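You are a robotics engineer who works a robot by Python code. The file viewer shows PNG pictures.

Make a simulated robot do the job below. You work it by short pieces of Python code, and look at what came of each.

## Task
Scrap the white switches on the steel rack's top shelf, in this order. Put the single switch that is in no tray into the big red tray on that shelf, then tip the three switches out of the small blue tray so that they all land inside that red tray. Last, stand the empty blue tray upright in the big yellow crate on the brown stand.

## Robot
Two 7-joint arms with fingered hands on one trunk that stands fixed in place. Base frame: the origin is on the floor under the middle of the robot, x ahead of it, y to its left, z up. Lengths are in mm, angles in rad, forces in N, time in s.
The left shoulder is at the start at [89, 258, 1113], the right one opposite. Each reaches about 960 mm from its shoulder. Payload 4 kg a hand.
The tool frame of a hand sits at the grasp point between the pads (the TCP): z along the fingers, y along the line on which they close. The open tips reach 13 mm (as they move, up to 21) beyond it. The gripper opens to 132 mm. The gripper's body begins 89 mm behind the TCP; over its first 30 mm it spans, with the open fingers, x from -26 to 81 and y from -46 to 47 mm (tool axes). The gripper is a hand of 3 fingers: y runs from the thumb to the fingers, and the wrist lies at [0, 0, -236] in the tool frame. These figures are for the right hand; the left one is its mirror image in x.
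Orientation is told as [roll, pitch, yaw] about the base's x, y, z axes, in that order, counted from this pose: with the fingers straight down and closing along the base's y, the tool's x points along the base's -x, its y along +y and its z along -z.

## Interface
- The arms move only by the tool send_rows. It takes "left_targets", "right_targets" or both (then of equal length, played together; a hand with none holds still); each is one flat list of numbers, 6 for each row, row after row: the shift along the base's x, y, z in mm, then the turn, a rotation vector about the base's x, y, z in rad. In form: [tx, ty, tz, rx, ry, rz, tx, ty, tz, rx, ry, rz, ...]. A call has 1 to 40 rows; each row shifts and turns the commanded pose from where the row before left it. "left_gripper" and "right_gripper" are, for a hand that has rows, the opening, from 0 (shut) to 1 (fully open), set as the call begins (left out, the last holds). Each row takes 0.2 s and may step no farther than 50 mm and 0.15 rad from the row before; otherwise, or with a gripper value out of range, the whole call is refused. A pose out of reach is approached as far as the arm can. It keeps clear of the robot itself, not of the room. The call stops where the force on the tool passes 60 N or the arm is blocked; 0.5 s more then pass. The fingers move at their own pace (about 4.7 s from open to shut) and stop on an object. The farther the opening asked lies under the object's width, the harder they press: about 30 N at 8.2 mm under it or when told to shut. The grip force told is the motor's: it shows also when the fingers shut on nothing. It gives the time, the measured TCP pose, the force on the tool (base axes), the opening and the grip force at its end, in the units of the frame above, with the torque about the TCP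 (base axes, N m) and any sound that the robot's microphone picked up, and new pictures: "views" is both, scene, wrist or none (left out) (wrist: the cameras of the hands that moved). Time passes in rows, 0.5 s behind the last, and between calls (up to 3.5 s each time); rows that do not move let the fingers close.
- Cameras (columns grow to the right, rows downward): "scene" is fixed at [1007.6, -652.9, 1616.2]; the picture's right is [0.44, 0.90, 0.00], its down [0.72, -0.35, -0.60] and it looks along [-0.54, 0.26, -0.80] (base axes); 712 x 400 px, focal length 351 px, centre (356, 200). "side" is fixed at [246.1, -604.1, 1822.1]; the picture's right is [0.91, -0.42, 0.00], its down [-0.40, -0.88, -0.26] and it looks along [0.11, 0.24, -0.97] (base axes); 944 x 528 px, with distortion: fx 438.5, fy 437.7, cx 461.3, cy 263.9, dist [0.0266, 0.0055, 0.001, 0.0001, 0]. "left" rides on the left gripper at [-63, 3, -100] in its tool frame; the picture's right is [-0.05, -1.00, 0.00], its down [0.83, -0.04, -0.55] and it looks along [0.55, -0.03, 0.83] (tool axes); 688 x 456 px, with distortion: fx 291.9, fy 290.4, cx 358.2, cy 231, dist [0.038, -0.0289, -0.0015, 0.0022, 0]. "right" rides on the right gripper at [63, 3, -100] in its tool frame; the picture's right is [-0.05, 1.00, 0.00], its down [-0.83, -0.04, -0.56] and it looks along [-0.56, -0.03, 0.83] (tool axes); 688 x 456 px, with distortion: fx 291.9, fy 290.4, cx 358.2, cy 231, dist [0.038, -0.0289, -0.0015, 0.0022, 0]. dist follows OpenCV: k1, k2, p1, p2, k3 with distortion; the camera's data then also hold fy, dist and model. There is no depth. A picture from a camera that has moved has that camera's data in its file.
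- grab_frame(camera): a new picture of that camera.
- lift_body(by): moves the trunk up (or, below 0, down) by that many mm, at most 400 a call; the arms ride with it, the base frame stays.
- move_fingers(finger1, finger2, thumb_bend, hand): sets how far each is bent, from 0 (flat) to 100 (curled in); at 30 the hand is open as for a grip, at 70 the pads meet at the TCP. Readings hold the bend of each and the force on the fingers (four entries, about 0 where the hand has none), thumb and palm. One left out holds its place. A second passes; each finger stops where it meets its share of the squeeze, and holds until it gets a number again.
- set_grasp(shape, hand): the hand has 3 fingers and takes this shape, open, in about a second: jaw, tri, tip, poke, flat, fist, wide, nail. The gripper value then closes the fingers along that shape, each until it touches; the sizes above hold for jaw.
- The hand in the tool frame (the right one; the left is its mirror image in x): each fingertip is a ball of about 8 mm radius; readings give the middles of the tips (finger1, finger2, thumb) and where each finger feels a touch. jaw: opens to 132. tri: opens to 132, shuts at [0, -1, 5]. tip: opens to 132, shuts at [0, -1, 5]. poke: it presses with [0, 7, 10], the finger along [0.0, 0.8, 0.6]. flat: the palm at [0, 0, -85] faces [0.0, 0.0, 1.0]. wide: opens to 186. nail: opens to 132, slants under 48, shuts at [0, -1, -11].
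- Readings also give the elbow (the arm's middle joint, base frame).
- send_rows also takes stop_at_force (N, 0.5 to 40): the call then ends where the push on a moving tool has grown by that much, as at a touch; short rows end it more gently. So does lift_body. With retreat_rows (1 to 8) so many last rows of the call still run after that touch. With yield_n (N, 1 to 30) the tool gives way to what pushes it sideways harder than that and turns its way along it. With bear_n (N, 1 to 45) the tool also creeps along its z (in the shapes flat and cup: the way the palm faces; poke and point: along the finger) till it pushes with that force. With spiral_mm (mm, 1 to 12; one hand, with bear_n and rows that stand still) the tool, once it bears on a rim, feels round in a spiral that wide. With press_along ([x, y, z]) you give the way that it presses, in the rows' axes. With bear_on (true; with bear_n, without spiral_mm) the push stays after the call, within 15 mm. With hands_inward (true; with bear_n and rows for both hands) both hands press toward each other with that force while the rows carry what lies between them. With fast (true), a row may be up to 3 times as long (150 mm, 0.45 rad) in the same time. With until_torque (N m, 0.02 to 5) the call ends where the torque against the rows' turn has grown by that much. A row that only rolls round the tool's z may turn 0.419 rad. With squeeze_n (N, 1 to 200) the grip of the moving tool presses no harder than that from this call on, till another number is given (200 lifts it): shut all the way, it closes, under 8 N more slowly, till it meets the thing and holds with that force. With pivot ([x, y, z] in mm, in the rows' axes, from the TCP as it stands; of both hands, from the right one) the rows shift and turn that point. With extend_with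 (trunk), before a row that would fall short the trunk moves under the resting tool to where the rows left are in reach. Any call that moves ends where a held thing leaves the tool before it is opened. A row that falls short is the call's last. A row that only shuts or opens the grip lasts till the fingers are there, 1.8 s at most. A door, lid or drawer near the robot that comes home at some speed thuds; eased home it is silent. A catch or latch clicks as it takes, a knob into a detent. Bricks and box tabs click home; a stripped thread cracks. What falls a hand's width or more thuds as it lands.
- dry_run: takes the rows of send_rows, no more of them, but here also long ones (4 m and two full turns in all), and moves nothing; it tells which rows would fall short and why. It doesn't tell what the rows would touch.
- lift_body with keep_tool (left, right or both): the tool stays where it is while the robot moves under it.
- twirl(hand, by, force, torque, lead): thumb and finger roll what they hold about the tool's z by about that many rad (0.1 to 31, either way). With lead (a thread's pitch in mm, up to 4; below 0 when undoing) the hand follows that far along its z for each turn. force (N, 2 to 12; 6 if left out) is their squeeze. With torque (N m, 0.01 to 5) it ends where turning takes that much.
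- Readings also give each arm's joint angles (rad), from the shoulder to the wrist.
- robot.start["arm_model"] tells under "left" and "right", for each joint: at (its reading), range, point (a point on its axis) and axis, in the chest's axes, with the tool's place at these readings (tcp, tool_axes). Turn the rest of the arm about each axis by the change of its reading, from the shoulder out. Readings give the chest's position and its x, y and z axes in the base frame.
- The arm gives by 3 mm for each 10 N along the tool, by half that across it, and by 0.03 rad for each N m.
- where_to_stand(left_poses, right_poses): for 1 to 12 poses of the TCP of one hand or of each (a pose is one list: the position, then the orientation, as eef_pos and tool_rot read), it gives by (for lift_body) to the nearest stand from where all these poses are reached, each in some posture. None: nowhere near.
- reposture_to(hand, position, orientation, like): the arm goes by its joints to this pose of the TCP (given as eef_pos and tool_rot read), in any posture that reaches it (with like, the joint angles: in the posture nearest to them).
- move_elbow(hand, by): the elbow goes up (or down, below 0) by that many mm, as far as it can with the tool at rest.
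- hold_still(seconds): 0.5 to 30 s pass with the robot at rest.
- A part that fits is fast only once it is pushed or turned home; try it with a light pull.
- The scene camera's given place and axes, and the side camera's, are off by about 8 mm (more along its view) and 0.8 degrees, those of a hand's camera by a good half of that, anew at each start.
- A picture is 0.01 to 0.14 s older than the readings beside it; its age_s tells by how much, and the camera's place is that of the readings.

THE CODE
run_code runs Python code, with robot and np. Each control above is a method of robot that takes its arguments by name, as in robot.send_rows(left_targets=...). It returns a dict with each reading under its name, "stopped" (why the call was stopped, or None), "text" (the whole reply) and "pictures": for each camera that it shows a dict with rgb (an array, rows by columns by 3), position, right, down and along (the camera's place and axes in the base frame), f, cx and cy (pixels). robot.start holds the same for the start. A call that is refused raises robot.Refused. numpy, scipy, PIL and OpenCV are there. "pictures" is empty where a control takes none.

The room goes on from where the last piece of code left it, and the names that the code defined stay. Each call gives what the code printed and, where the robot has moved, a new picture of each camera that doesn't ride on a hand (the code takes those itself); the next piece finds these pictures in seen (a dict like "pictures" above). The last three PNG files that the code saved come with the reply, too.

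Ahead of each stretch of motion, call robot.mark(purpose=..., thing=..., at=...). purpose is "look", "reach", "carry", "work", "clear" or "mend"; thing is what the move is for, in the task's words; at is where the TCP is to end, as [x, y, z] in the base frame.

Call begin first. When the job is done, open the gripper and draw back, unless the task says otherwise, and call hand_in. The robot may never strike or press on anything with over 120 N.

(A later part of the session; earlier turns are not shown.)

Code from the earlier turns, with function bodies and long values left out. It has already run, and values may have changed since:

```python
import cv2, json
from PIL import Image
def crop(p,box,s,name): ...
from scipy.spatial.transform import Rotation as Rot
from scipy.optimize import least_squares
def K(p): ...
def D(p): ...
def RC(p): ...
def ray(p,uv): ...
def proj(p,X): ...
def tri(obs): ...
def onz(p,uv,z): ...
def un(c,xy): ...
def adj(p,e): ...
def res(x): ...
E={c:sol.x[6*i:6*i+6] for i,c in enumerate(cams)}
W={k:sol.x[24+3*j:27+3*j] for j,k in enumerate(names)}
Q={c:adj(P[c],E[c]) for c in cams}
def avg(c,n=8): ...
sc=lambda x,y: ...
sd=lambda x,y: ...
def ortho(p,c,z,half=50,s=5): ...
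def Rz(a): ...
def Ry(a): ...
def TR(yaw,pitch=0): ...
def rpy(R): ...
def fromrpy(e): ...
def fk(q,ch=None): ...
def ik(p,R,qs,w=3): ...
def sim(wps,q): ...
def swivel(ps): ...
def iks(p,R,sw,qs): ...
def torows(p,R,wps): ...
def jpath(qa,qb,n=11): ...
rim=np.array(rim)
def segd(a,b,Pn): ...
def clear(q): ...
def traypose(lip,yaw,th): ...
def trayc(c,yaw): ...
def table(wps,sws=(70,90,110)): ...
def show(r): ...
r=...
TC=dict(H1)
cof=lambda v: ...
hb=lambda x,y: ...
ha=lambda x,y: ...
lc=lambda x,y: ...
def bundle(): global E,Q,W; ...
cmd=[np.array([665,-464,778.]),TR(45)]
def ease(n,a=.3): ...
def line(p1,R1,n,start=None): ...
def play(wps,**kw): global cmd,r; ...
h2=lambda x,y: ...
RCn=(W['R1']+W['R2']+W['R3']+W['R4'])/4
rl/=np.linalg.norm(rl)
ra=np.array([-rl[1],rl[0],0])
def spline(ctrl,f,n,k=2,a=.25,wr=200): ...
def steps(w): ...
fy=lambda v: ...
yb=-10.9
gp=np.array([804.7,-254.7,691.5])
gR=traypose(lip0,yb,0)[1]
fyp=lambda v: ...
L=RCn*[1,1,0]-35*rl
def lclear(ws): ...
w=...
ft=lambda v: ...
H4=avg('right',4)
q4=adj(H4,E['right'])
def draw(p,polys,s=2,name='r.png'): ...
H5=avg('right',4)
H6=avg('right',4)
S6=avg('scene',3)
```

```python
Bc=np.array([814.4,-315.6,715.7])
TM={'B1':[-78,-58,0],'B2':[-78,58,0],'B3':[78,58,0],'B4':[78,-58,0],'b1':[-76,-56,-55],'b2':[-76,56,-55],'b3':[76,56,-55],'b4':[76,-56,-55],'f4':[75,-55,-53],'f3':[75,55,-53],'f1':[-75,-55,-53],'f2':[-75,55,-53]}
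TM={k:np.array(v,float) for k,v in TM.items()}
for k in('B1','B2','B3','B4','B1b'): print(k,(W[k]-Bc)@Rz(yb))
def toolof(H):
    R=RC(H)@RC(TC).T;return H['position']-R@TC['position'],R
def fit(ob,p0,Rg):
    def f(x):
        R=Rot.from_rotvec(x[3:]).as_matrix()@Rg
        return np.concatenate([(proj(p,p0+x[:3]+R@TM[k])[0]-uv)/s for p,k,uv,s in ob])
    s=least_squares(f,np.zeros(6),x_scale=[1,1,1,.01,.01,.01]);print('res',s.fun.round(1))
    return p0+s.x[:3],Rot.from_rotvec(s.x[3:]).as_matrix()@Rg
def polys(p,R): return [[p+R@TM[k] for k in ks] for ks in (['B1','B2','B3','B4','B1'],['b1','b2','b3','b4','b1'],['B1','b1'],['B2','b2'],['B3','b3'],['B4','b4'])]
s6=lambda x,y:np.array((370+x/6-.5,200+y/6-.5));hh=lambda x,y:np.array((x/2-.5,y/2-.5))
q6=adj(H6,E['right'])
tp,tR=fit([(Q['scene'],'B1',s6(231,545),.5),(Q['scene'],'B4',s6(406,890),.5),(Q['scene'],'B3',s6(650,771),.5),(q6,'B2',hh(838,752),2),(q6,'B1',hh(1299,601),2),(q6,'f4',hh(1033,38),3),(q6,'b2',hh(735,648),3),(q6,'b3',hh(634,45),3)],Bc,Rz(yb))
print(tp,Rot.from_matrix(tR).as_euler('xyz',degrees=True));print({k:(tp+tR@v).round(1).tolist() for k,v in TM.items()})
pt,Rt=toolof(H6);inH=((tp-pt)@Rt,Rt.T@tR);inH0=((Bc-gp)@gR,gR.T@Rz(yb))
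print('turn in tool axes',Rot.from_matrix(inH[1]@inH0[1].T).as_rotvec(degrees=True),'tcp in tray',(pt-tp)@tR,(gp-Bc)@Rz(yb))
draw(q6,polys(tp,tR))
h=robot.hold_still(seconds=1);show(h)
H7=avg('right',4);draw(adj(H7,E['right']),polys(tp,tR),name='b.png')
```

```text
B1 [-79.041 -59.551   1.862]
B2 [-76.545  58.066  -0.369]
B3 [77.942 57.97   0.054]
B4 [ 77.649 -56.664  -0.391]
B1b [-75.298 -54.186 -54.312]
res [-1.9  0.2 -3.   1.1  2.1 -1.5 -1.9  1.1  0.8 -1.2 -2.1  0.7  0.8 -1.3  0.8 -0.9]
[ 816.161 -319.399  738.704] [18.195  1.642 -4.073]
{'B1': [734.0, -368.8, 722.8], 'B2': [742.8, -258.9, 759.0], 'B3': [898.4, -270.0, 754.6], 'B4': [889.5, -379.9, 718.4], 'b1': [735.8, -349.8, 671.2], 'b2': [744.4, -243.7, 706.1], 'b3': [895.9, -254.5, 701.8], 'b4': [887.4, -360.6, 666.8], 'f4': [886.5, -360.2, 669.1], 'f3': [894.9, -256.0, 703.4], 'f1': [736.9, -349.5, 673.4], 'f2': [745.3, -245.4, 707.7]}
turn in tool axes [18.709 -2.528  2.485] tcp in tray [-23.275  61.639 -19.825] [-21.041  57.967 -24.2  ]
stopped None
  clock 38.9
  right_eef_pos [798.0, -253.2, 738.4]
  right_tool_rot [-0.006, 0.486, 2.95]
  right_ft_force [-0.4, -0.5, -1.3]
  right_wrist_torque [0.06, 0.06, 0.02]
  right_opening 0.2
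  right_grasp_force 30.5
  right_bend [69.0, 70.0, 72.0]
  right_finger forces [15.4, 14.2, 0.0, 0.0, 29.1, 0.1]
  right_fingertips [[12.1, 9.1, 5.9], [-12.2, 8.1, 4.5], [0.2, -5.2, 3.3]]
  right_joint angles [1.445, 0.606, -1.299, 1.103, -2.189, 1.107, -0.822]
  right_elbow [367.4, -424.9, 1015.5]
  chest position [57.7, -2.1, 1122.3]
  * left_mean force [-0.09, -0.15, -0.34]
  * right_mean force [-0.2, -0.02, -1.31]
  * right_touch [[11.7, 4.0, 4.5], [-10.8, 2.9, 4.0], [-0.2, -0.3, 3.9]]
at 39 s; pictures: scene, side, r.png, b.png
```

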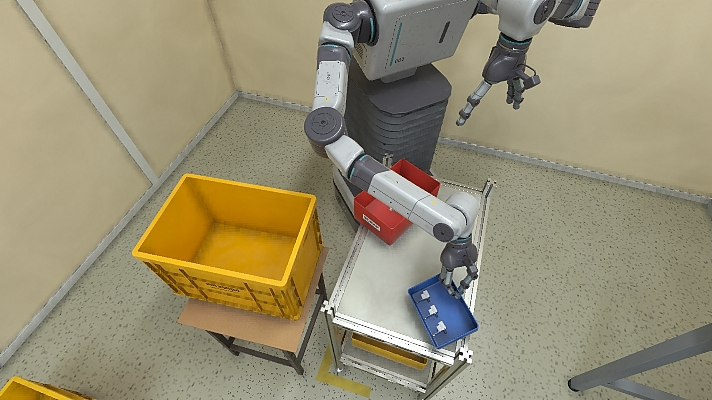

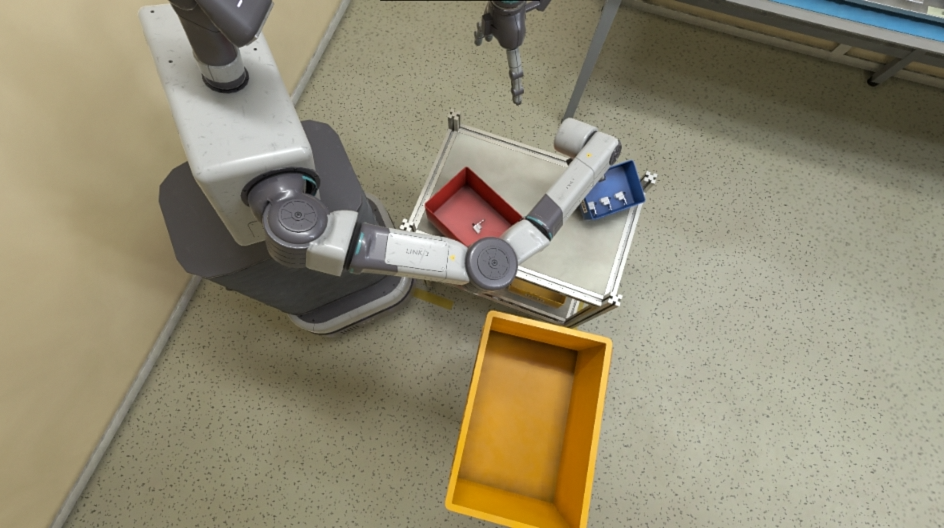

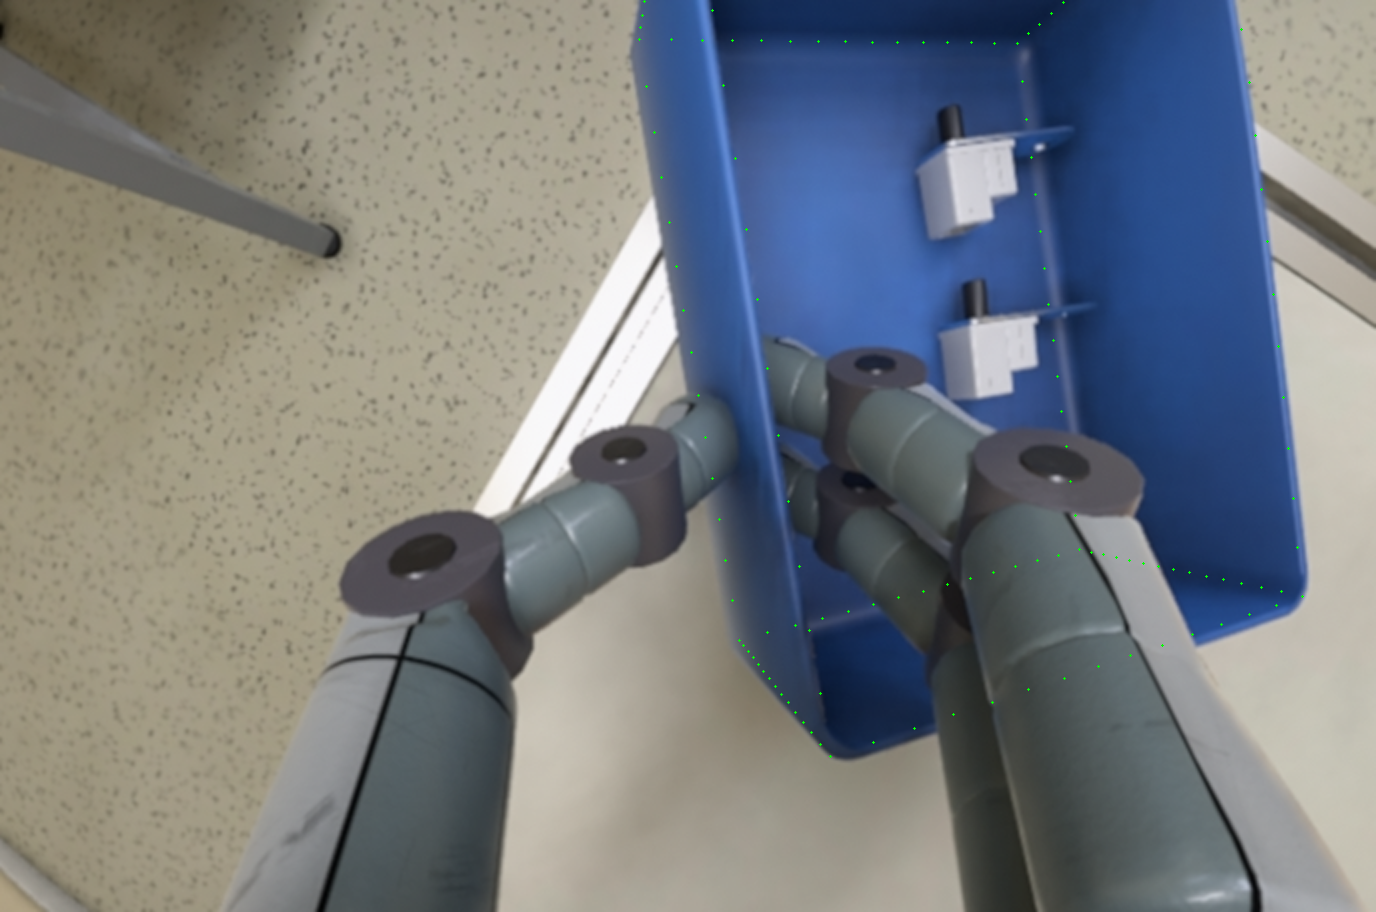

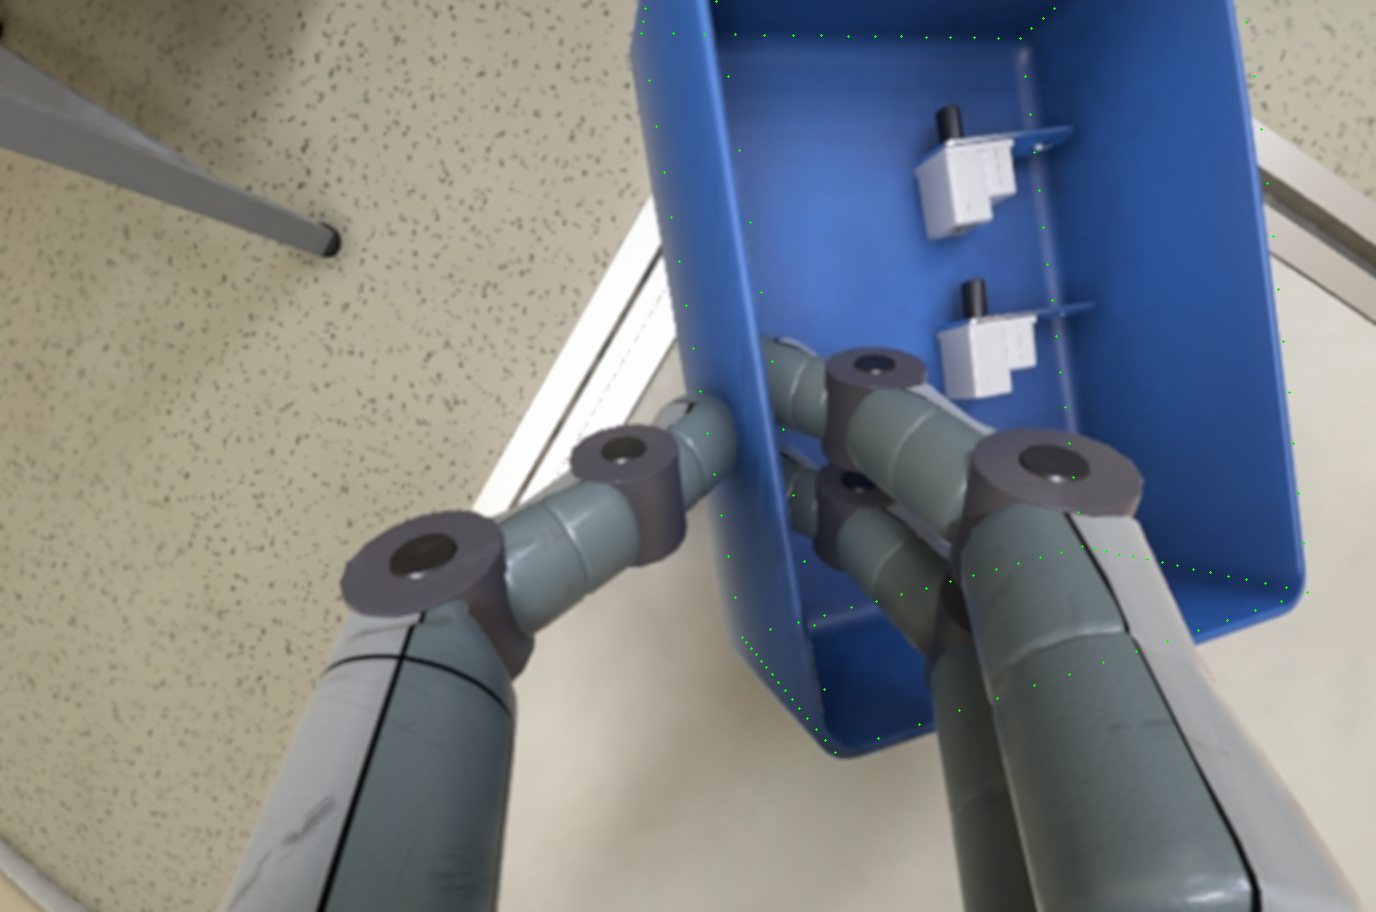

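```python
def Rx(a): return Rot.from_euler('x',a,degrees=True).as_matrix()
Lp=np.array([78,-25,0.])
def trayW(v):
    R=Rz(v[3])@Rx(v[4])@Ry(v[5]);return np.array(v[:3])-R@Lp,R
def ft(v):
    p,R=trayW(v);Rt=R@inH[1].T;return p-Rt@inH[0],Rt
def params():
    R=cmd[1]@inH[1];p=cmd[0]+cmd[1]@inH[0];return np.r_[p+R@Lp,Rot.from_matrix(R).as_euler('ZXY',degrees=True)]
edges=np.concatenate([np.linspace(a,b,20) for po in polys(np.zeros(3),np.eye(3)) for a,b in zip(po,po[1:])])
faces=np.concatenate([edges,[[x,y,-55] for x in np.linspace(-76,76,16) for y in np.linspace(-56,56,12)],[[78,y,z] for z in np.linspace(-55,0,7) for y in np.linspace(-56,56,12)]])
camP=np.array([[x,y,z] for x in(45,63,81) for y in(-12,3,18) for z in(-87,-105,-122)]+[[28,y,z] for y in(-47,0,47) for z in (-40,-90,-140)])
rrim=np.concatenate([np.linspace(W[a],W[b],60) for a,b in(('R1','R2'),('R2','R3'),('R3','R4'),('R4','R1'))])
from scipy.spatial.distance import cdist
def report(ws):
    for (p,R),lc_ in zip(ws,lclear(ws)):
        tp_,tR_=p+R@inH[0],R@inH[1];F=tp_+faces@tR_.T;Cm=p+camP@R.T
        print('lip',(tp_+tR_@Lp).round(),Rot.from_matrix(tR_).as_euler('ZXY',degrees=True).round(),'tcp',p.round(),'wr',(p-236*R[:,2]).round(),'left',lc_,'minz',F[:,2].min().round(),'d_red',cdist(F,rrim).min().round(),'cam',cdist(Cm,rrim).min().round(),Cm[:,2].min().round(),'crate',cdist(F,rim).min().round())
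v0=params();print(v0)
L=RCn*[1,1,0]-20*rl
w=spline([v0,[860,-360,840,-10,18,2],[660,-410,845,-28,17,10],[505,-335,835,-55,13,45],[*(L+[3,-6,795]),-76,7,74]],ft,26)
print(steps(w));report(w)
pour=[ft([*(L+[0,0,z]),-80,5,th]) for z,th in((778,90),(772,105),(772,115),(772,125),(780,135))];report(pour)
d=robot.dry_run(right_targets=torows(cmd[0],cmd[1],w+pour));print(d['text'])
```

```text
[ 891.279 -349.829  730.793   -4.5     17.79     1.549]
(np.float64(27.597036048544233), np.float64(0.128600090026521))
lip [ 891. -350.  733.] [-5. 18.  2.] tcp [ 796. -254.  743.] wr [ 688. -233.  952.] left 201.0 minz 671.0 d_red 173.0 cam 221.0 792.0 crate 303.0
lip [ 889. -351.  739.] [-5. 18.  2.] tcp [ 795. -255.  750.] wr [ 686. -233.  958.] left 196.0 minz 677.0 d_red 171.0 cam 222.0 798.0 crate 301.0
lip [ 885. -352.  750.] [-6. 18.  2.] tcp [ 792. -255.  760.] wr [ 684. -232.  969.] left 187.0 minz 688.0 d_red 167.0 cam 223.0 809.0 crate 298.0
lip [ 879. -354.  764.] [-6. 18.  2.] tcp [ 788. -255.  775.] wr [ 680. -231.  984.] left 175.0 minz 702.0 d_red 161.0 cam 226.0 823.0 crate 294.0
lip [ 870. -356.  782.] [-8. 18.  2.] tcp [ 780. -256.  793.] wr [ 674. -230. 1002.] left 159.0 minz 720.0 d_red 152.0 cam 227.0 841.0 crate 288.0
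lip [ 855. -360.  801.] [-9. 18.  2.] tcp [ 769. -258.  813.] wr [ 665. -229. 1023.] left 140.0 minz 740.0 d_red 137.0 cam 224.0 862.0 crate 281.0
lip [ 833. -366.  821.] [-12.  18.   3.] tcp [ 751. -260.  834.] wr [ 651. -228. 1045.] left 118.0 minz 759.0 d_red 115.0 cam 218.0 882.0 crate 271.0
lip [ 806. -373.  835.] [-15.  18.   4.] tcp [ 728. -264.  849.] wr [ 634. -228. 1062.] left 98.0 minz 773.0 d_red 92.0 cam 208.0 897.0 crate 258.0
lip [ 775. -381.  841.] [-18.  18.   5.] tcp [ 703. -268.  858.] wr [ 614. -229. 1073.] left 82.0 minz 780.0 d_red 69.0 cam 195.0 905.0 crate 243.0
lip [ 743. -389.  843.] [-21.  17.   7.] tcp [ 677. -273.  861.] wr [ 594. -231. 1078.] left 69.0 minz 781.0 d_red 52.0 cam 181.0 908.0 crate 226.0
lip [ 711. -394.  843.] [-24.  17.   9.] tcp [ 651. -275.  865.] wr [ 578. -231. 1085.] left 61.0 minz 782.0 d_red 48.0 cam 171.0 911.0 crate 212.0
lip [ 679. -395.  843.] [-27.  17.  12.] tcp [ 626. -274.  870.] wr [ 566. -230. 1094.] left 57.0 minz 783.0 d_red 51.0 cam 165.0 915.0 crate 202.0
lip [ 649. -393.  843.] [-31.  16.  16.] tcp [ 603. -270.  875.] wr [ 558. -229. 1103.] left 56.0 minz 783.0 d_red 52.0 cam 165.0 919.0 crate 196.0
lip [ 620. -387.  842.] [-35.  16.  20.] tcp [ 582. -263.  881.] wr [ 555. -228. 1113.] left 58.0 minz 784.0 d_red 50.0 cam 168.0 923.0 crate 195.0
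lip [ 593. -377.  841.] [-40.  15.  25.] tcp [ 565. -254.  888.] wr [ 557. -229. 1122.] left 62.0 minz 784.0 d_red 44.0 cam 172.0 927.0 crate 189.0
lip [ 568. -365.  839.] [-44.  15.  31.] tcp [ 551. -243.  894.] wr [ 562. -231. 1130.] left 67.0 minz 785.0 d_red 32.0 cam 176.0 931.0 crate 184.0
lip [ 546. -350.  835.] [-49.  14.  37.] tcp [ 539. -232.  900.] wr [ 569. -235. 1134.] left 72.0 minz 785.0 d_red 25.0 cam 177.0 933.0 crate 181.0
lip [ 525. -332.  831.] [-53.  13.  43.] tcp [ 530. -219.  903.] wr [ 578. -241. 1133.] left 80.0 minz 785.0 d_red 40.0 cam 177.0 932.0 crate 182.0
lip [ 506. -313.  825.] [-58.  12.  49.] tcp [ 524. -206.  905.] wr [ 587. -250. 1128.] left 89.0 minz 783.0 d_red 39.0 cam 174.0 930.0 crate 185.0
lip [ 488. -292.  818.] [-63.  11.  56.] tcp [ 519. -194.  905.] wr [ 595. -261. 1119.] left 98.0 minz 782.0 d_red 37.0 cam 170.0 925.0 crate 191.0
lip [ 475. -274.  811.] [-67.  10.  61.] tcp [ 515. -185.  904.] wr [ 599. -272. 1107.] left 108.0 minz 780.0 d_red 35.0 cam 164.0 920.0 crate 201.0
lip [ 465. -258.  806.] [-70.   9.  66.] tcp [ 513. -177.  902.] wr [ 601. -282. 1095.] left 116.0 minz 779.0 d_red 32.0 cam 159.0 915.0 crate 212.0
lip [ 457. -246.  801.] [-73.   8.  69.] tcp [ 511. -172.  900.] wr [ 601. -290. 1084.] left 124.0 minz 778.0 d_red 30.0 cam 154.0 910.0 crate 223.0
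lip [ 452. -236.  798.] [-75.   7.  72.] tcp [ 510. -168.  898.] wr [ 600. -296. 1076.] left 130.0 minz 777.0 d_red 29.0 cam 150.0 906.0 crate 230.0
lip [ 449. -231.  796.] [-76.   7.  74.] tcp [ 509. -166.  897.] wr [ 600. -299. 1070.] left 134.0 minz 776.0 d_red 28.0 cam 147.0 904.0 crate 235.0
lip [ 448. -229.  795.] [-76.   7.  74.] tcp [ 509. -166.  897.] wr [ 599. -300. 1068.] left 135.0 minz 776.0 d_red 28.0 cam 146.0 903.0 crate 237.0
lip [ 445. -223.  778.] [-80.   5.  90.] tcp [ 518. -190.  886.] wr [ 615. -368. 1008.] left 219.0 minz 775.0 d_red 23.0 cam 102.0 861.0 crate 243.0
lip [ 445. -223.  772.] [-80.   5. 105.] tcp [ 522. -217.  882.] wr [ 628. -416.  950.] left 290.0 minz 769.0 d_red 18.0 cam 68.0 829.0 crate 234.0
lip [ 445. -223.  772.] [-80.   5. 115.] tcp [ 526. -234.  879.] wr [ 636. -441.  909.] left 333.0 minz 769.0 d_red 18.0 cam 48.0 809.0 crate 221.0
lip [ 445. -223.  772.] [-80.   5. 125.] tcp [ 529. -251.  874.] wr [ 643. -457.  865.] left 374.0 minz 769.0 d_red 18.0 cam 27.0 786.0 crate 202.0
lip [ 445. -223.  780.] [-80.   5. 135.] tcp [ 533. -266.  873.] wr [ 649. -466.  826.] left 406.0 minz 777.0 d_red 26.0 cam 14.0 767.0 crate 183.0
every row is in reach
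right fingertips at the last pose, as now bent (base frame): [[524.0, -262.0, 860.0], [523.0, -269.0, 883.0], [536.0, -261.0, 874.0]]
at 39 s; pictures: scene, side
```

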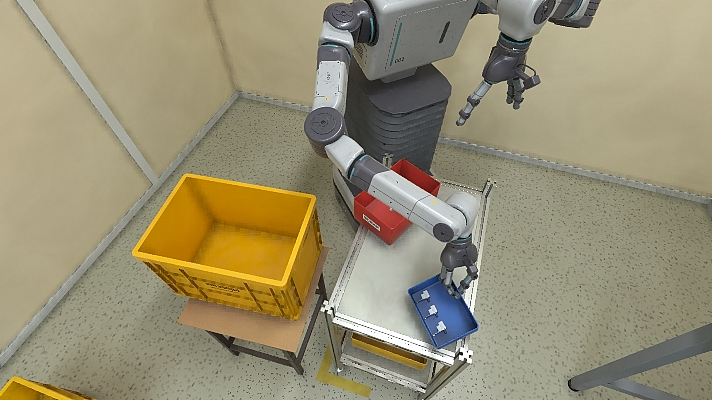

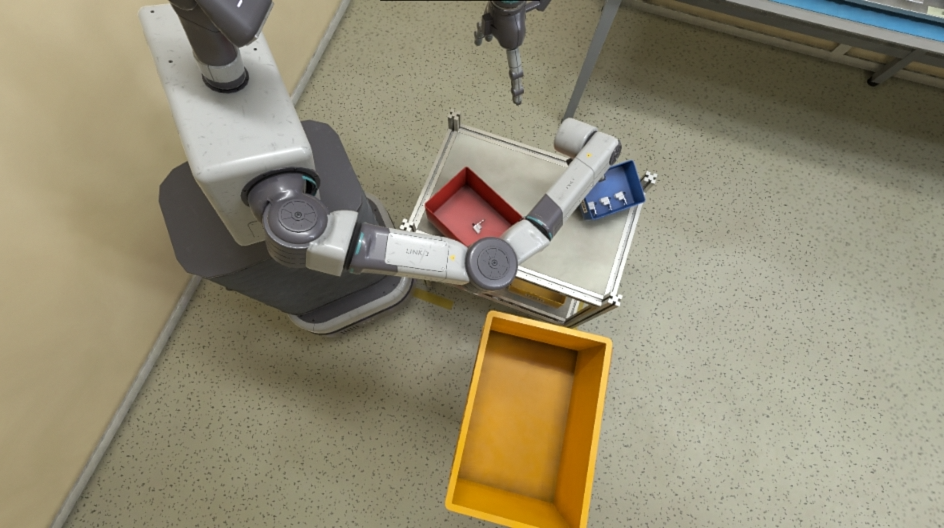

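```python
w=spline([v0,[855,-372,842,-10,18,2],[660,-455,848,-26,17,9],[510,-375,840,-53,14,43],[*(L+[3,-8,800]),-75,8,72]],ft,30)
print(steps(w));report(w[::2])
d=robot.dry_run(right_targets=torows(cmd[0],cmd[1],w+pour));print(d['text'])
if 'would fall short' not in d['text'] and lclear(w).min()>85:
    robot.mark(purpose='carry',thing='small blue tray',at=[float(x) for x in w[-1][0]])
    play(w)
    H8=avg('right',3);pt,Rt=toolof(H8);tp,tR=pt+Rt@inH[0],Rt@inH[1]
    draw(adj(H8,E['right']),polys(tp,tR)+[[W[k] for k in('R1','R2','R3','R4','R1')]])
    S8=avg('scene',3);crop(S8,(335,90,485,260),6,'a.png')
    D8=avg('side',3);crop(D8,(400,120,570,290),6,'b.png')
```

```text
(np.float64(25.2655801737997), np.float64(0.10388088383935125))
lip [ 891. -350.  732.] [-5. 18.  2.] tcp [ 796. -255.  743.] wr [ 688. -234.  951.] left 202.0 minz 671.0 d_red 174.0 cam 221.0 791.0 crate 303.0
lip [ 886. -353.  745.] [-5. 18.  2.] tcp [ 793. -256.  756.] wr [ 684. -234.  964.] left 191.0 minz 684.0 d_red 168.0 cam 222.0 804.0 crate 298.0
lip [ 875. -359.  771.] [-7. 18.  2.] tcp [ 784. -260.  781.] wr [ 677. -236.  990.] left 169.0 minz 709.0 d_red 157.0 cam 225.0 830.0 crate 287.0
lip [ 851. -372.  804.] [-9. 18.  2.] tcp [ 764. -269.  816.] wr [ 661. -240. 1026.] left 140.0 minz 743.0 d_red 135.0 cam 221.0 865.0 crate 270.0
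lip [ 808. -392.  835.] [-14.  18.   4.] tcp [ 729. -283.  848.] wr [ 632. -248. 1061.] left 110.0 minz 773.0 d_red 100.0 cam 208.0 896.0 crate 244.0
lip [ 755. -414.  845.] [-18.  17.   6.] tcp [ 684. -301.  862.] wr [ 597. -260. 1077.] left 96.0 minz 784.0 d_red 71.0 cam 187.0 909.0 crate 209.0
lip [ 699. -431.  846.] [-24.  17.   9.] tcp [ 638. -313.  868.] wr [ 565. -270. 1088.] left 96.0 minz 785.0 d_red 64.0 cam 172.0 914.0 crate 176.0
lip [ 643. -433.  846.] [-30.  16.  15.] tcp [ 595. -312.  878.] wr [ 549. -271. 1106.] left 98.0 minz 786.0 d_red 67.0 cam 170.0 922.0 crate 160.0
lip [ 593. -419.  844.] [-38.  16.  24.] tcp [ 562. -296.  890.] wr [ 548. -270. 1125.] left 101.0 minz 788.0 d_red 66.0 cam 174.0 931.0 crate 159.0
lip [ 552. -392.  840.] [-46.  15.  34.] tcp [ 539. -272.  902.] wr [ 560. -270. 1137.] left 105.0 minz 789.0 d_red 44.0 cam 179.0 937.0 crate 155.0
lip [ 517. -355.  832.] [-54.  13.  45.] tcp [ 525. -243.  907.] wr [ 575. -271. 1136.] left 108.0 minz 787.0 d_red 33.0 cam 179.0 936.0 crate 161.0
lip [ 488. -311.  822.] [-62.  11.  55.] tcp [ 516. -212.  909.] wr [ 588. -277. 1124.] left 112.0 minz 785.0 d_red 42.0 cam 173.0 930.0 crate 176.0
lip [ 467. -273.  811.] [-68.  10.  63.] tcp [ 511. -188.  907.] wr [ 594. -284. 1106.] left 116.0 minz 782.0 d_red 38.0 cam 165.0 922.0 crate 200.0
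lip [ 455. -247.  804.] [-73.   9.  69.] tcp [ 508. -172.  904.] wr [ 594. -289. 1090.] left 121.0 minz 780.0 d_red 34.0 cam 157.0 914.0 crate 221.0
lip [ 449. -233.  800.] [-75.   8.  72.] tcp [ 506. -165.  902.] wr [ 593. -292. 1080.] left 124.0 minz 779.0 d_red 32.0 cam 153.0 910.0 crate 233.0
every row is in reach
right fingertips at the last pose, as now bent (base frame): [[524.0, -262.0, 860.0], [523.0, -269.0, 883.0], [536.0, -261.0, 874.0]]
stopped None
  clock 45.4
  right_eef_pos [506.3, -165.0, 902.5]
  right_tool_rot [0.101, -0.715, 2.019]
  right_ft_force [-0.4, -0.1, -1.3]
  right_wrist_torque [0.03, -0.06, 0.0]
  right_opening 0.2
  right_grasp_force 29.9
  right_bend [70.0, 70.0, 71.0]
  right_finger forces [15.4, 16.8, 0.1, 0.0, 32.1, 0.0]
  right_fingertips [[12.3, 6.1, 5.6], [-12.2, 8.1, 4.5], [0.0, -6.1, 3.3]]
  right_joint angles [1.29, 0.916, -1.052, 1.6, -1.155, 1.651, 0.168]
  right_elbow [293.5, -513.6, 1011.1]
  chest position [55.7, -2.5, 1122.3]
  * right_touch [[11.1, 2.9, 3.7], [-11.2, 3.5, 4.1], [0.3, -1.4, 5.2]]
  * right joints allow a turn about the tool's z of [2.967, -3.142]
  cmd [ 505.715 -163.842  901.372] [ 0.097 -0.713  2.022]
at 45 s; pictures: scene, side, r.png, a.png, b.png
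```

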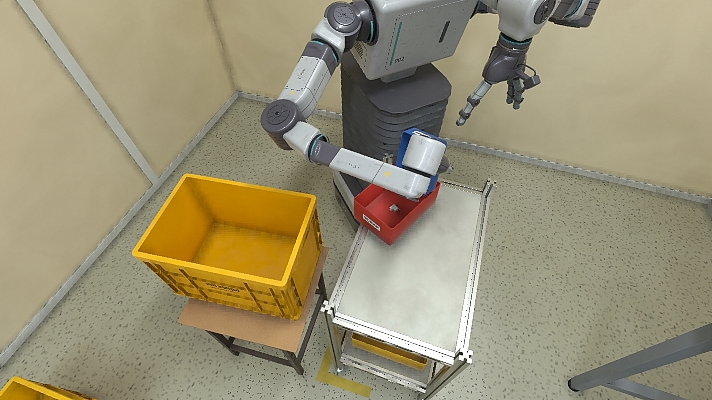

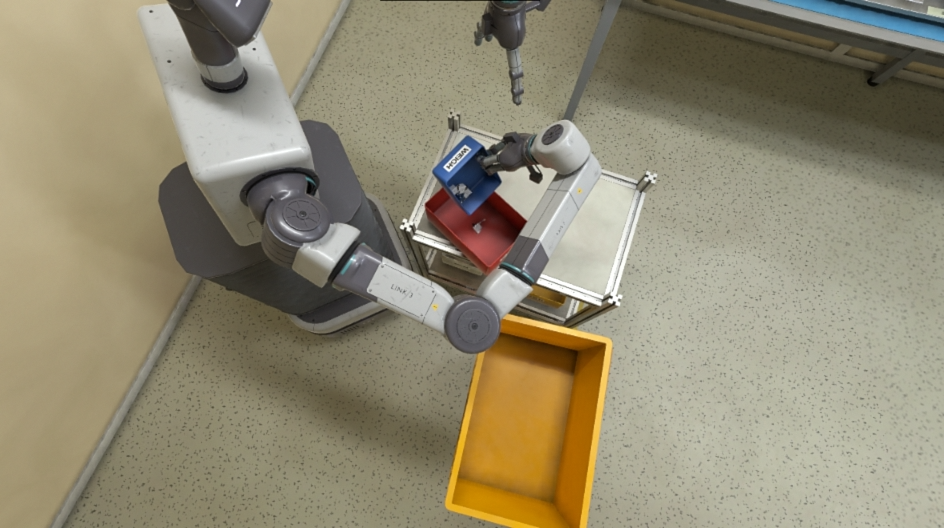

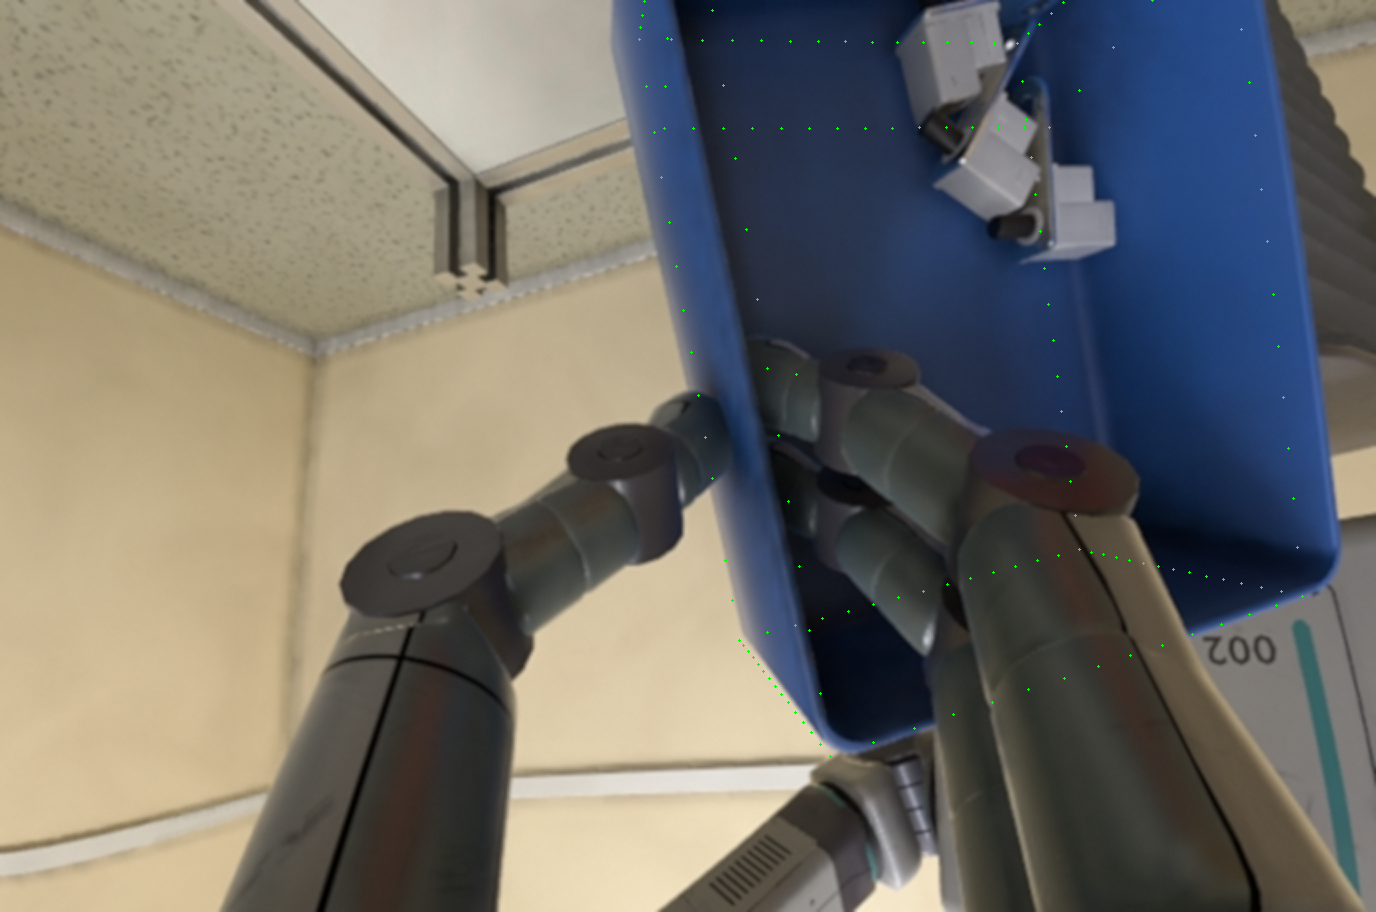

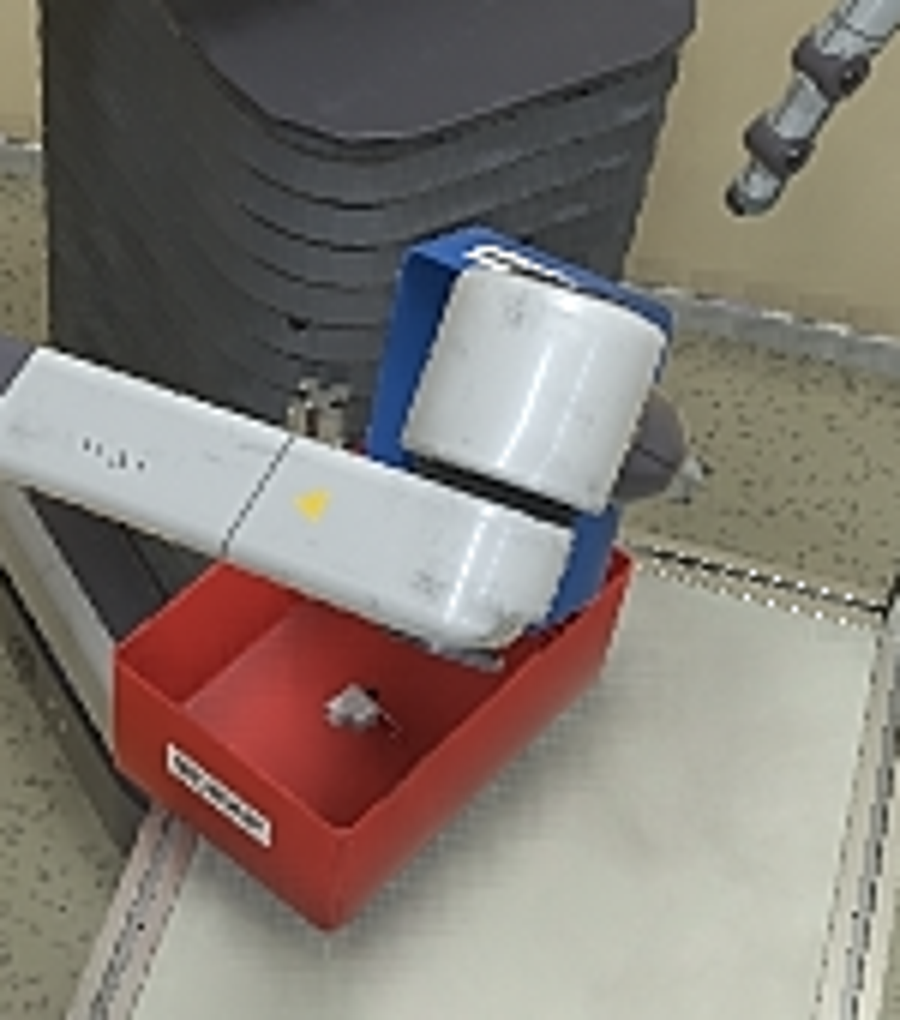

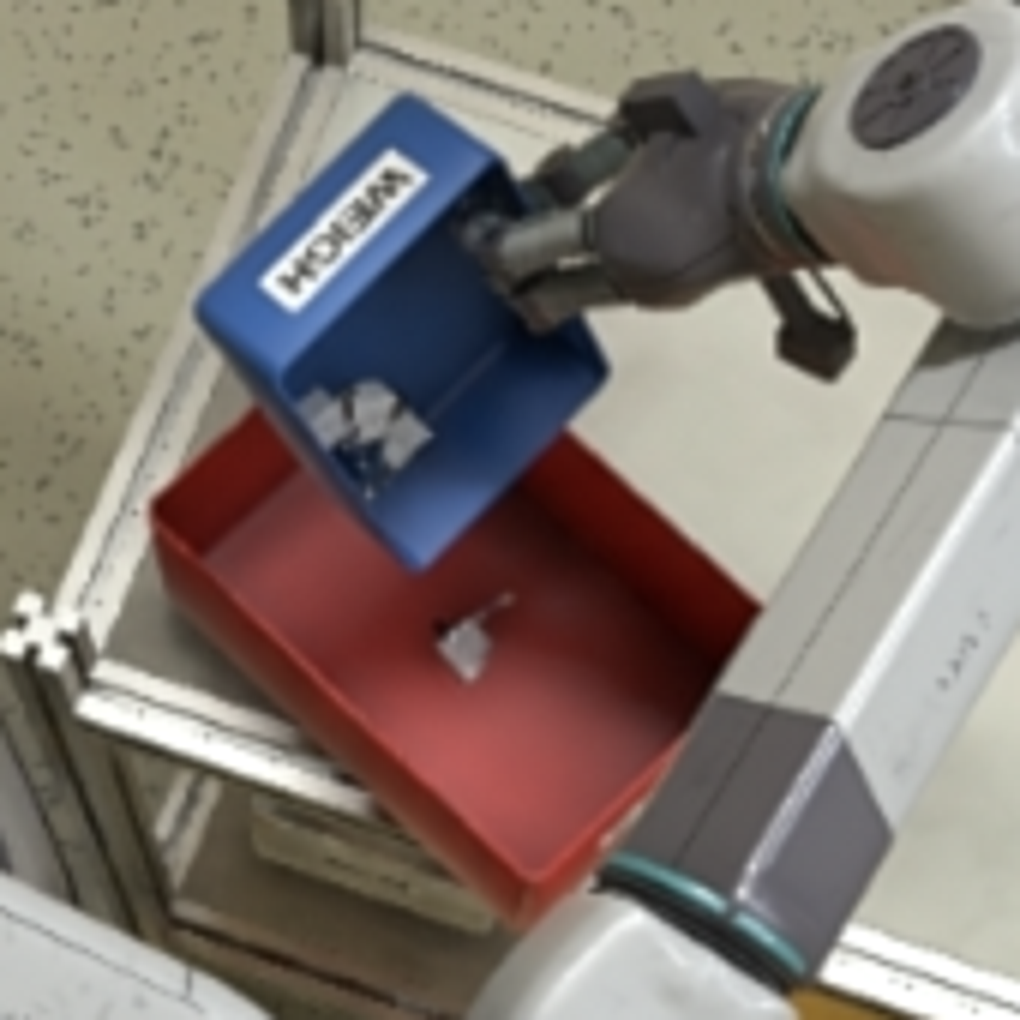

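```python
d6=lambda x,y:np.array((400+x/6-.5,120+y/6-.5));q8=adj(H8,E['right'])
ob=[(Q['side'],k,d6(*xy),.6) for k,xy in dict(B1=(279,378),B2=(492,156),b1=(199,308),b2=(408,96),B4=(417,565),B3=(605,374)).items()]+[(q8,'B2',hh(834,748),2),(q8,'B1',hh(1333,582),2),(q8,'b3',hh(614,40),3)]
tp,tR=fit(ob,tp,tR);inH=((tp-pt)@Rt,Rt.T@tR)
print('turn in tool axes',Rot.from_matrix(inH[1]@inH0[1].T).as_rotvec(degrees=True),'tcp in tray',(pt-tp)@tR)
v0=params();print(v0)
for k in('B3','B4'): x=tp+tR@TM[k]-RCn;print(k,x@rl,x@ra,x[2])
L=RCn*[1,1,0]-28*rl+8*ra
w=spline([v0,[*(L+[0,0,778]),-76,6,90],[*(L+[0,0,771]),-77,6,104],[*(L+[0,0,772]),-77,6,122]],ft,20,a=.2)
print(steps(w));report(w[1::2])
d=robot.dry_run(right_targets=torows(cmd[0],cmd[1],w));print(d['text'])
```

```text
res [-0.4 -0.3  2.6 -1.2 -1.3 -2.1 -1.  -1.8  0.   1.8  2.2  0.1  0.  -0.1  1.  -2.4  2.1  1.1]
turn in tool axes [16.554 -1.487 -2.451] tcp in tray [-22.533  61.777 -16.839]
[ 456.626 -233.907  798.407  -69.781    9.799   70.916]
B3 -5.0981495687378935 89.22458907512181 52.020472034007526
B4 -5.249317326396093 -25.176380343490077 32.82684433128122
(np.float64(5.8883485815018), np.float64(0.05816246026001054))
lip [ 456. -232.  797.] [-70.   9.  73.] tcp [ 507. -165.  901.] wr [ 596. -298. 1074.] left 131.0 minz 775.0 d_red 30.0 cam 150.0 908.0 crate 233.0
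lip [ 454. -227.  791.] [-72.   9.  78.] tcp [ 511. -168.  898.] wr [ 605. -315. 1056.] left 154.0 minz 775.0 d_red 28.0 cam 137.0 896.0 crate 238.0
lip [ 452. -221.  785.] [-74.   7.  84.] tcp [ 515. -174.  894.] wr [ 615. -338. 1031.] left 184.0 minz 775.0 d_red 26.0 cam 119.0 878.0 crate 244.0
lip [ 451. -216.  779.] [-75.   6.  91.] tcp [ 519. -181.  889.] wr [ 622. -360. 1004.] left 216.0 minz 775.0 d_red 26.0 cam 101.0 860.0 crate 249.0
lip [ 450. -213.  775.] [-76.   6.  97.] tcp [ 522. -191.  885.] wr [ 627. -381.  977.] left 247.0 minz 771.0 d_red 21.0 cam 85.0 844.0 crate 250.0
lip [ 450. -213.  773.] [-77.   6. 103.] tcp [ 525. -202.  883.] wr [ 633. -400.  952.] left 277.0 minz 769.0 d_red 19.0 cam 71.0 831.0 crate 245.0
lip [ 450. -213.  772.] [-77.   6. 109.] tcp [ 527. -213.  881.] wr [ 639. -416.  926.] left 305.0 minz 768.0 d_red 18.0 cam 57.0 818.0 crate 237.0
lip [ 450. -213.  772.] [-77.   6. 116.] tcp [ 530. -224.  878.] wr [ 645. -429.  899.] left 332.0 minz 768.0 d_red 18.0 cam 44.0 804.0 crate 228.0
lip [ 450. -213.  772.] [-77.   6. 120.] tcp [ 532. -231.  876.] wr [ 649. -436.  878.] left 352.0 minz 768.0 d_red 18.0 cam 34.0 794.0 crate 219.0
lip [ 450. -213.  772.] [-77.   6. 122.] tcp [ 533. -234.  875.] wr [ 650. -439.  871.] left 358.0 minz 769.0 d_red 18.0 cam 31.0 791.0 crate 216.0
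every row is in reach
right fingertips at the last pose, as now bent (base frame): [[526.0, -232.0, 862.0], [524.0, -234.0, 886.0], [537.0, -228.0, 875.0]]
at 45 s; pictures: scene, side
```

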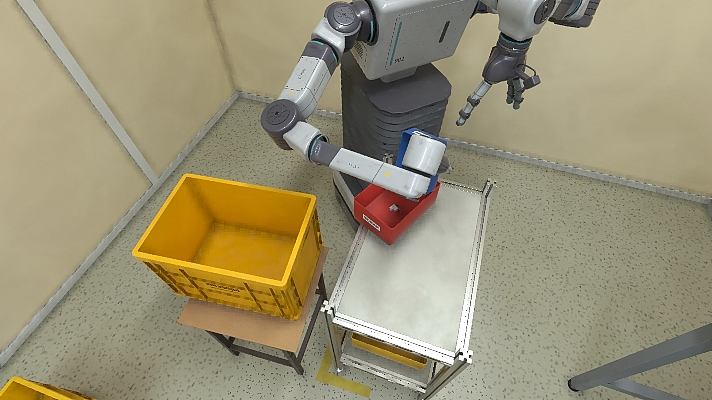

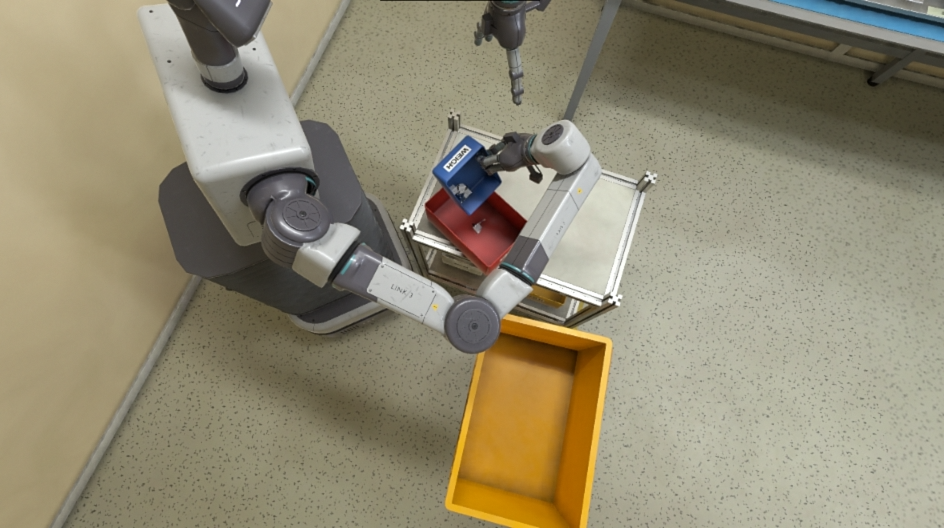

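```python
robot.mark(purpose='work',thing='three switches in the small blue tray',at=[float(x) for x in w[-1][0]])
play(w)
H9=avg('right',3);pt,Rt=toolof(H9);tp,tR=pt+Rt@inH[0],Rt@inH[1]
draw(adj(H9,E['right']),polys(tp,tR))
S9=avg('scene',3);crop(S9,(335,90,485,260),6,'a.png')
D9=avg('side',3);crop(D9,(400,120,570,290),6,'b.png')
```

```text
stopped None
  clock 49.7
  right_eef_pos [534.4, -234.2, 873.7]
  right_tool_rot [-1.831, -1.496, -2.364]
  right_ft_force [0.3, -0.2, 0.0]
  right_wrist_torque [0.01, -0.1, 0.0]
  right_opening 0.2
  right_grasp_force 30.1
  right_bend [71.0, 70.0, 70.0]
  right_finger forces [13.1, 15.4, 0.0, 0.0, 28.3, 0.0]
  right_fingertips [[12.0, 6.4, 3.5], [-12.2, 8.1, 4.5], [0.0, -7.1, 4.8]]
  right_joint angles [0.981, 0.784, -0.96, 1.065, -0.564, 1.906, -0.382]
  right_elbow [277.0, -482.6, 934.4]
  chest position [55.6, -1.5, 1120.4]
  * right_touch [[10.4, 1.6, 4.3], [-12.5, 3.0, 5.1], [-0.3, -2.5, 4.4]]
  * right joints allow a turn about the tool's z of [3.665, -2.618]
  * heard thud
  cmd [ 532.961 -233.766  874.734] [-1.8   -1.494 -2.393]
at 50 s; pictures: scene, side, r.png, a.png, b.png
```

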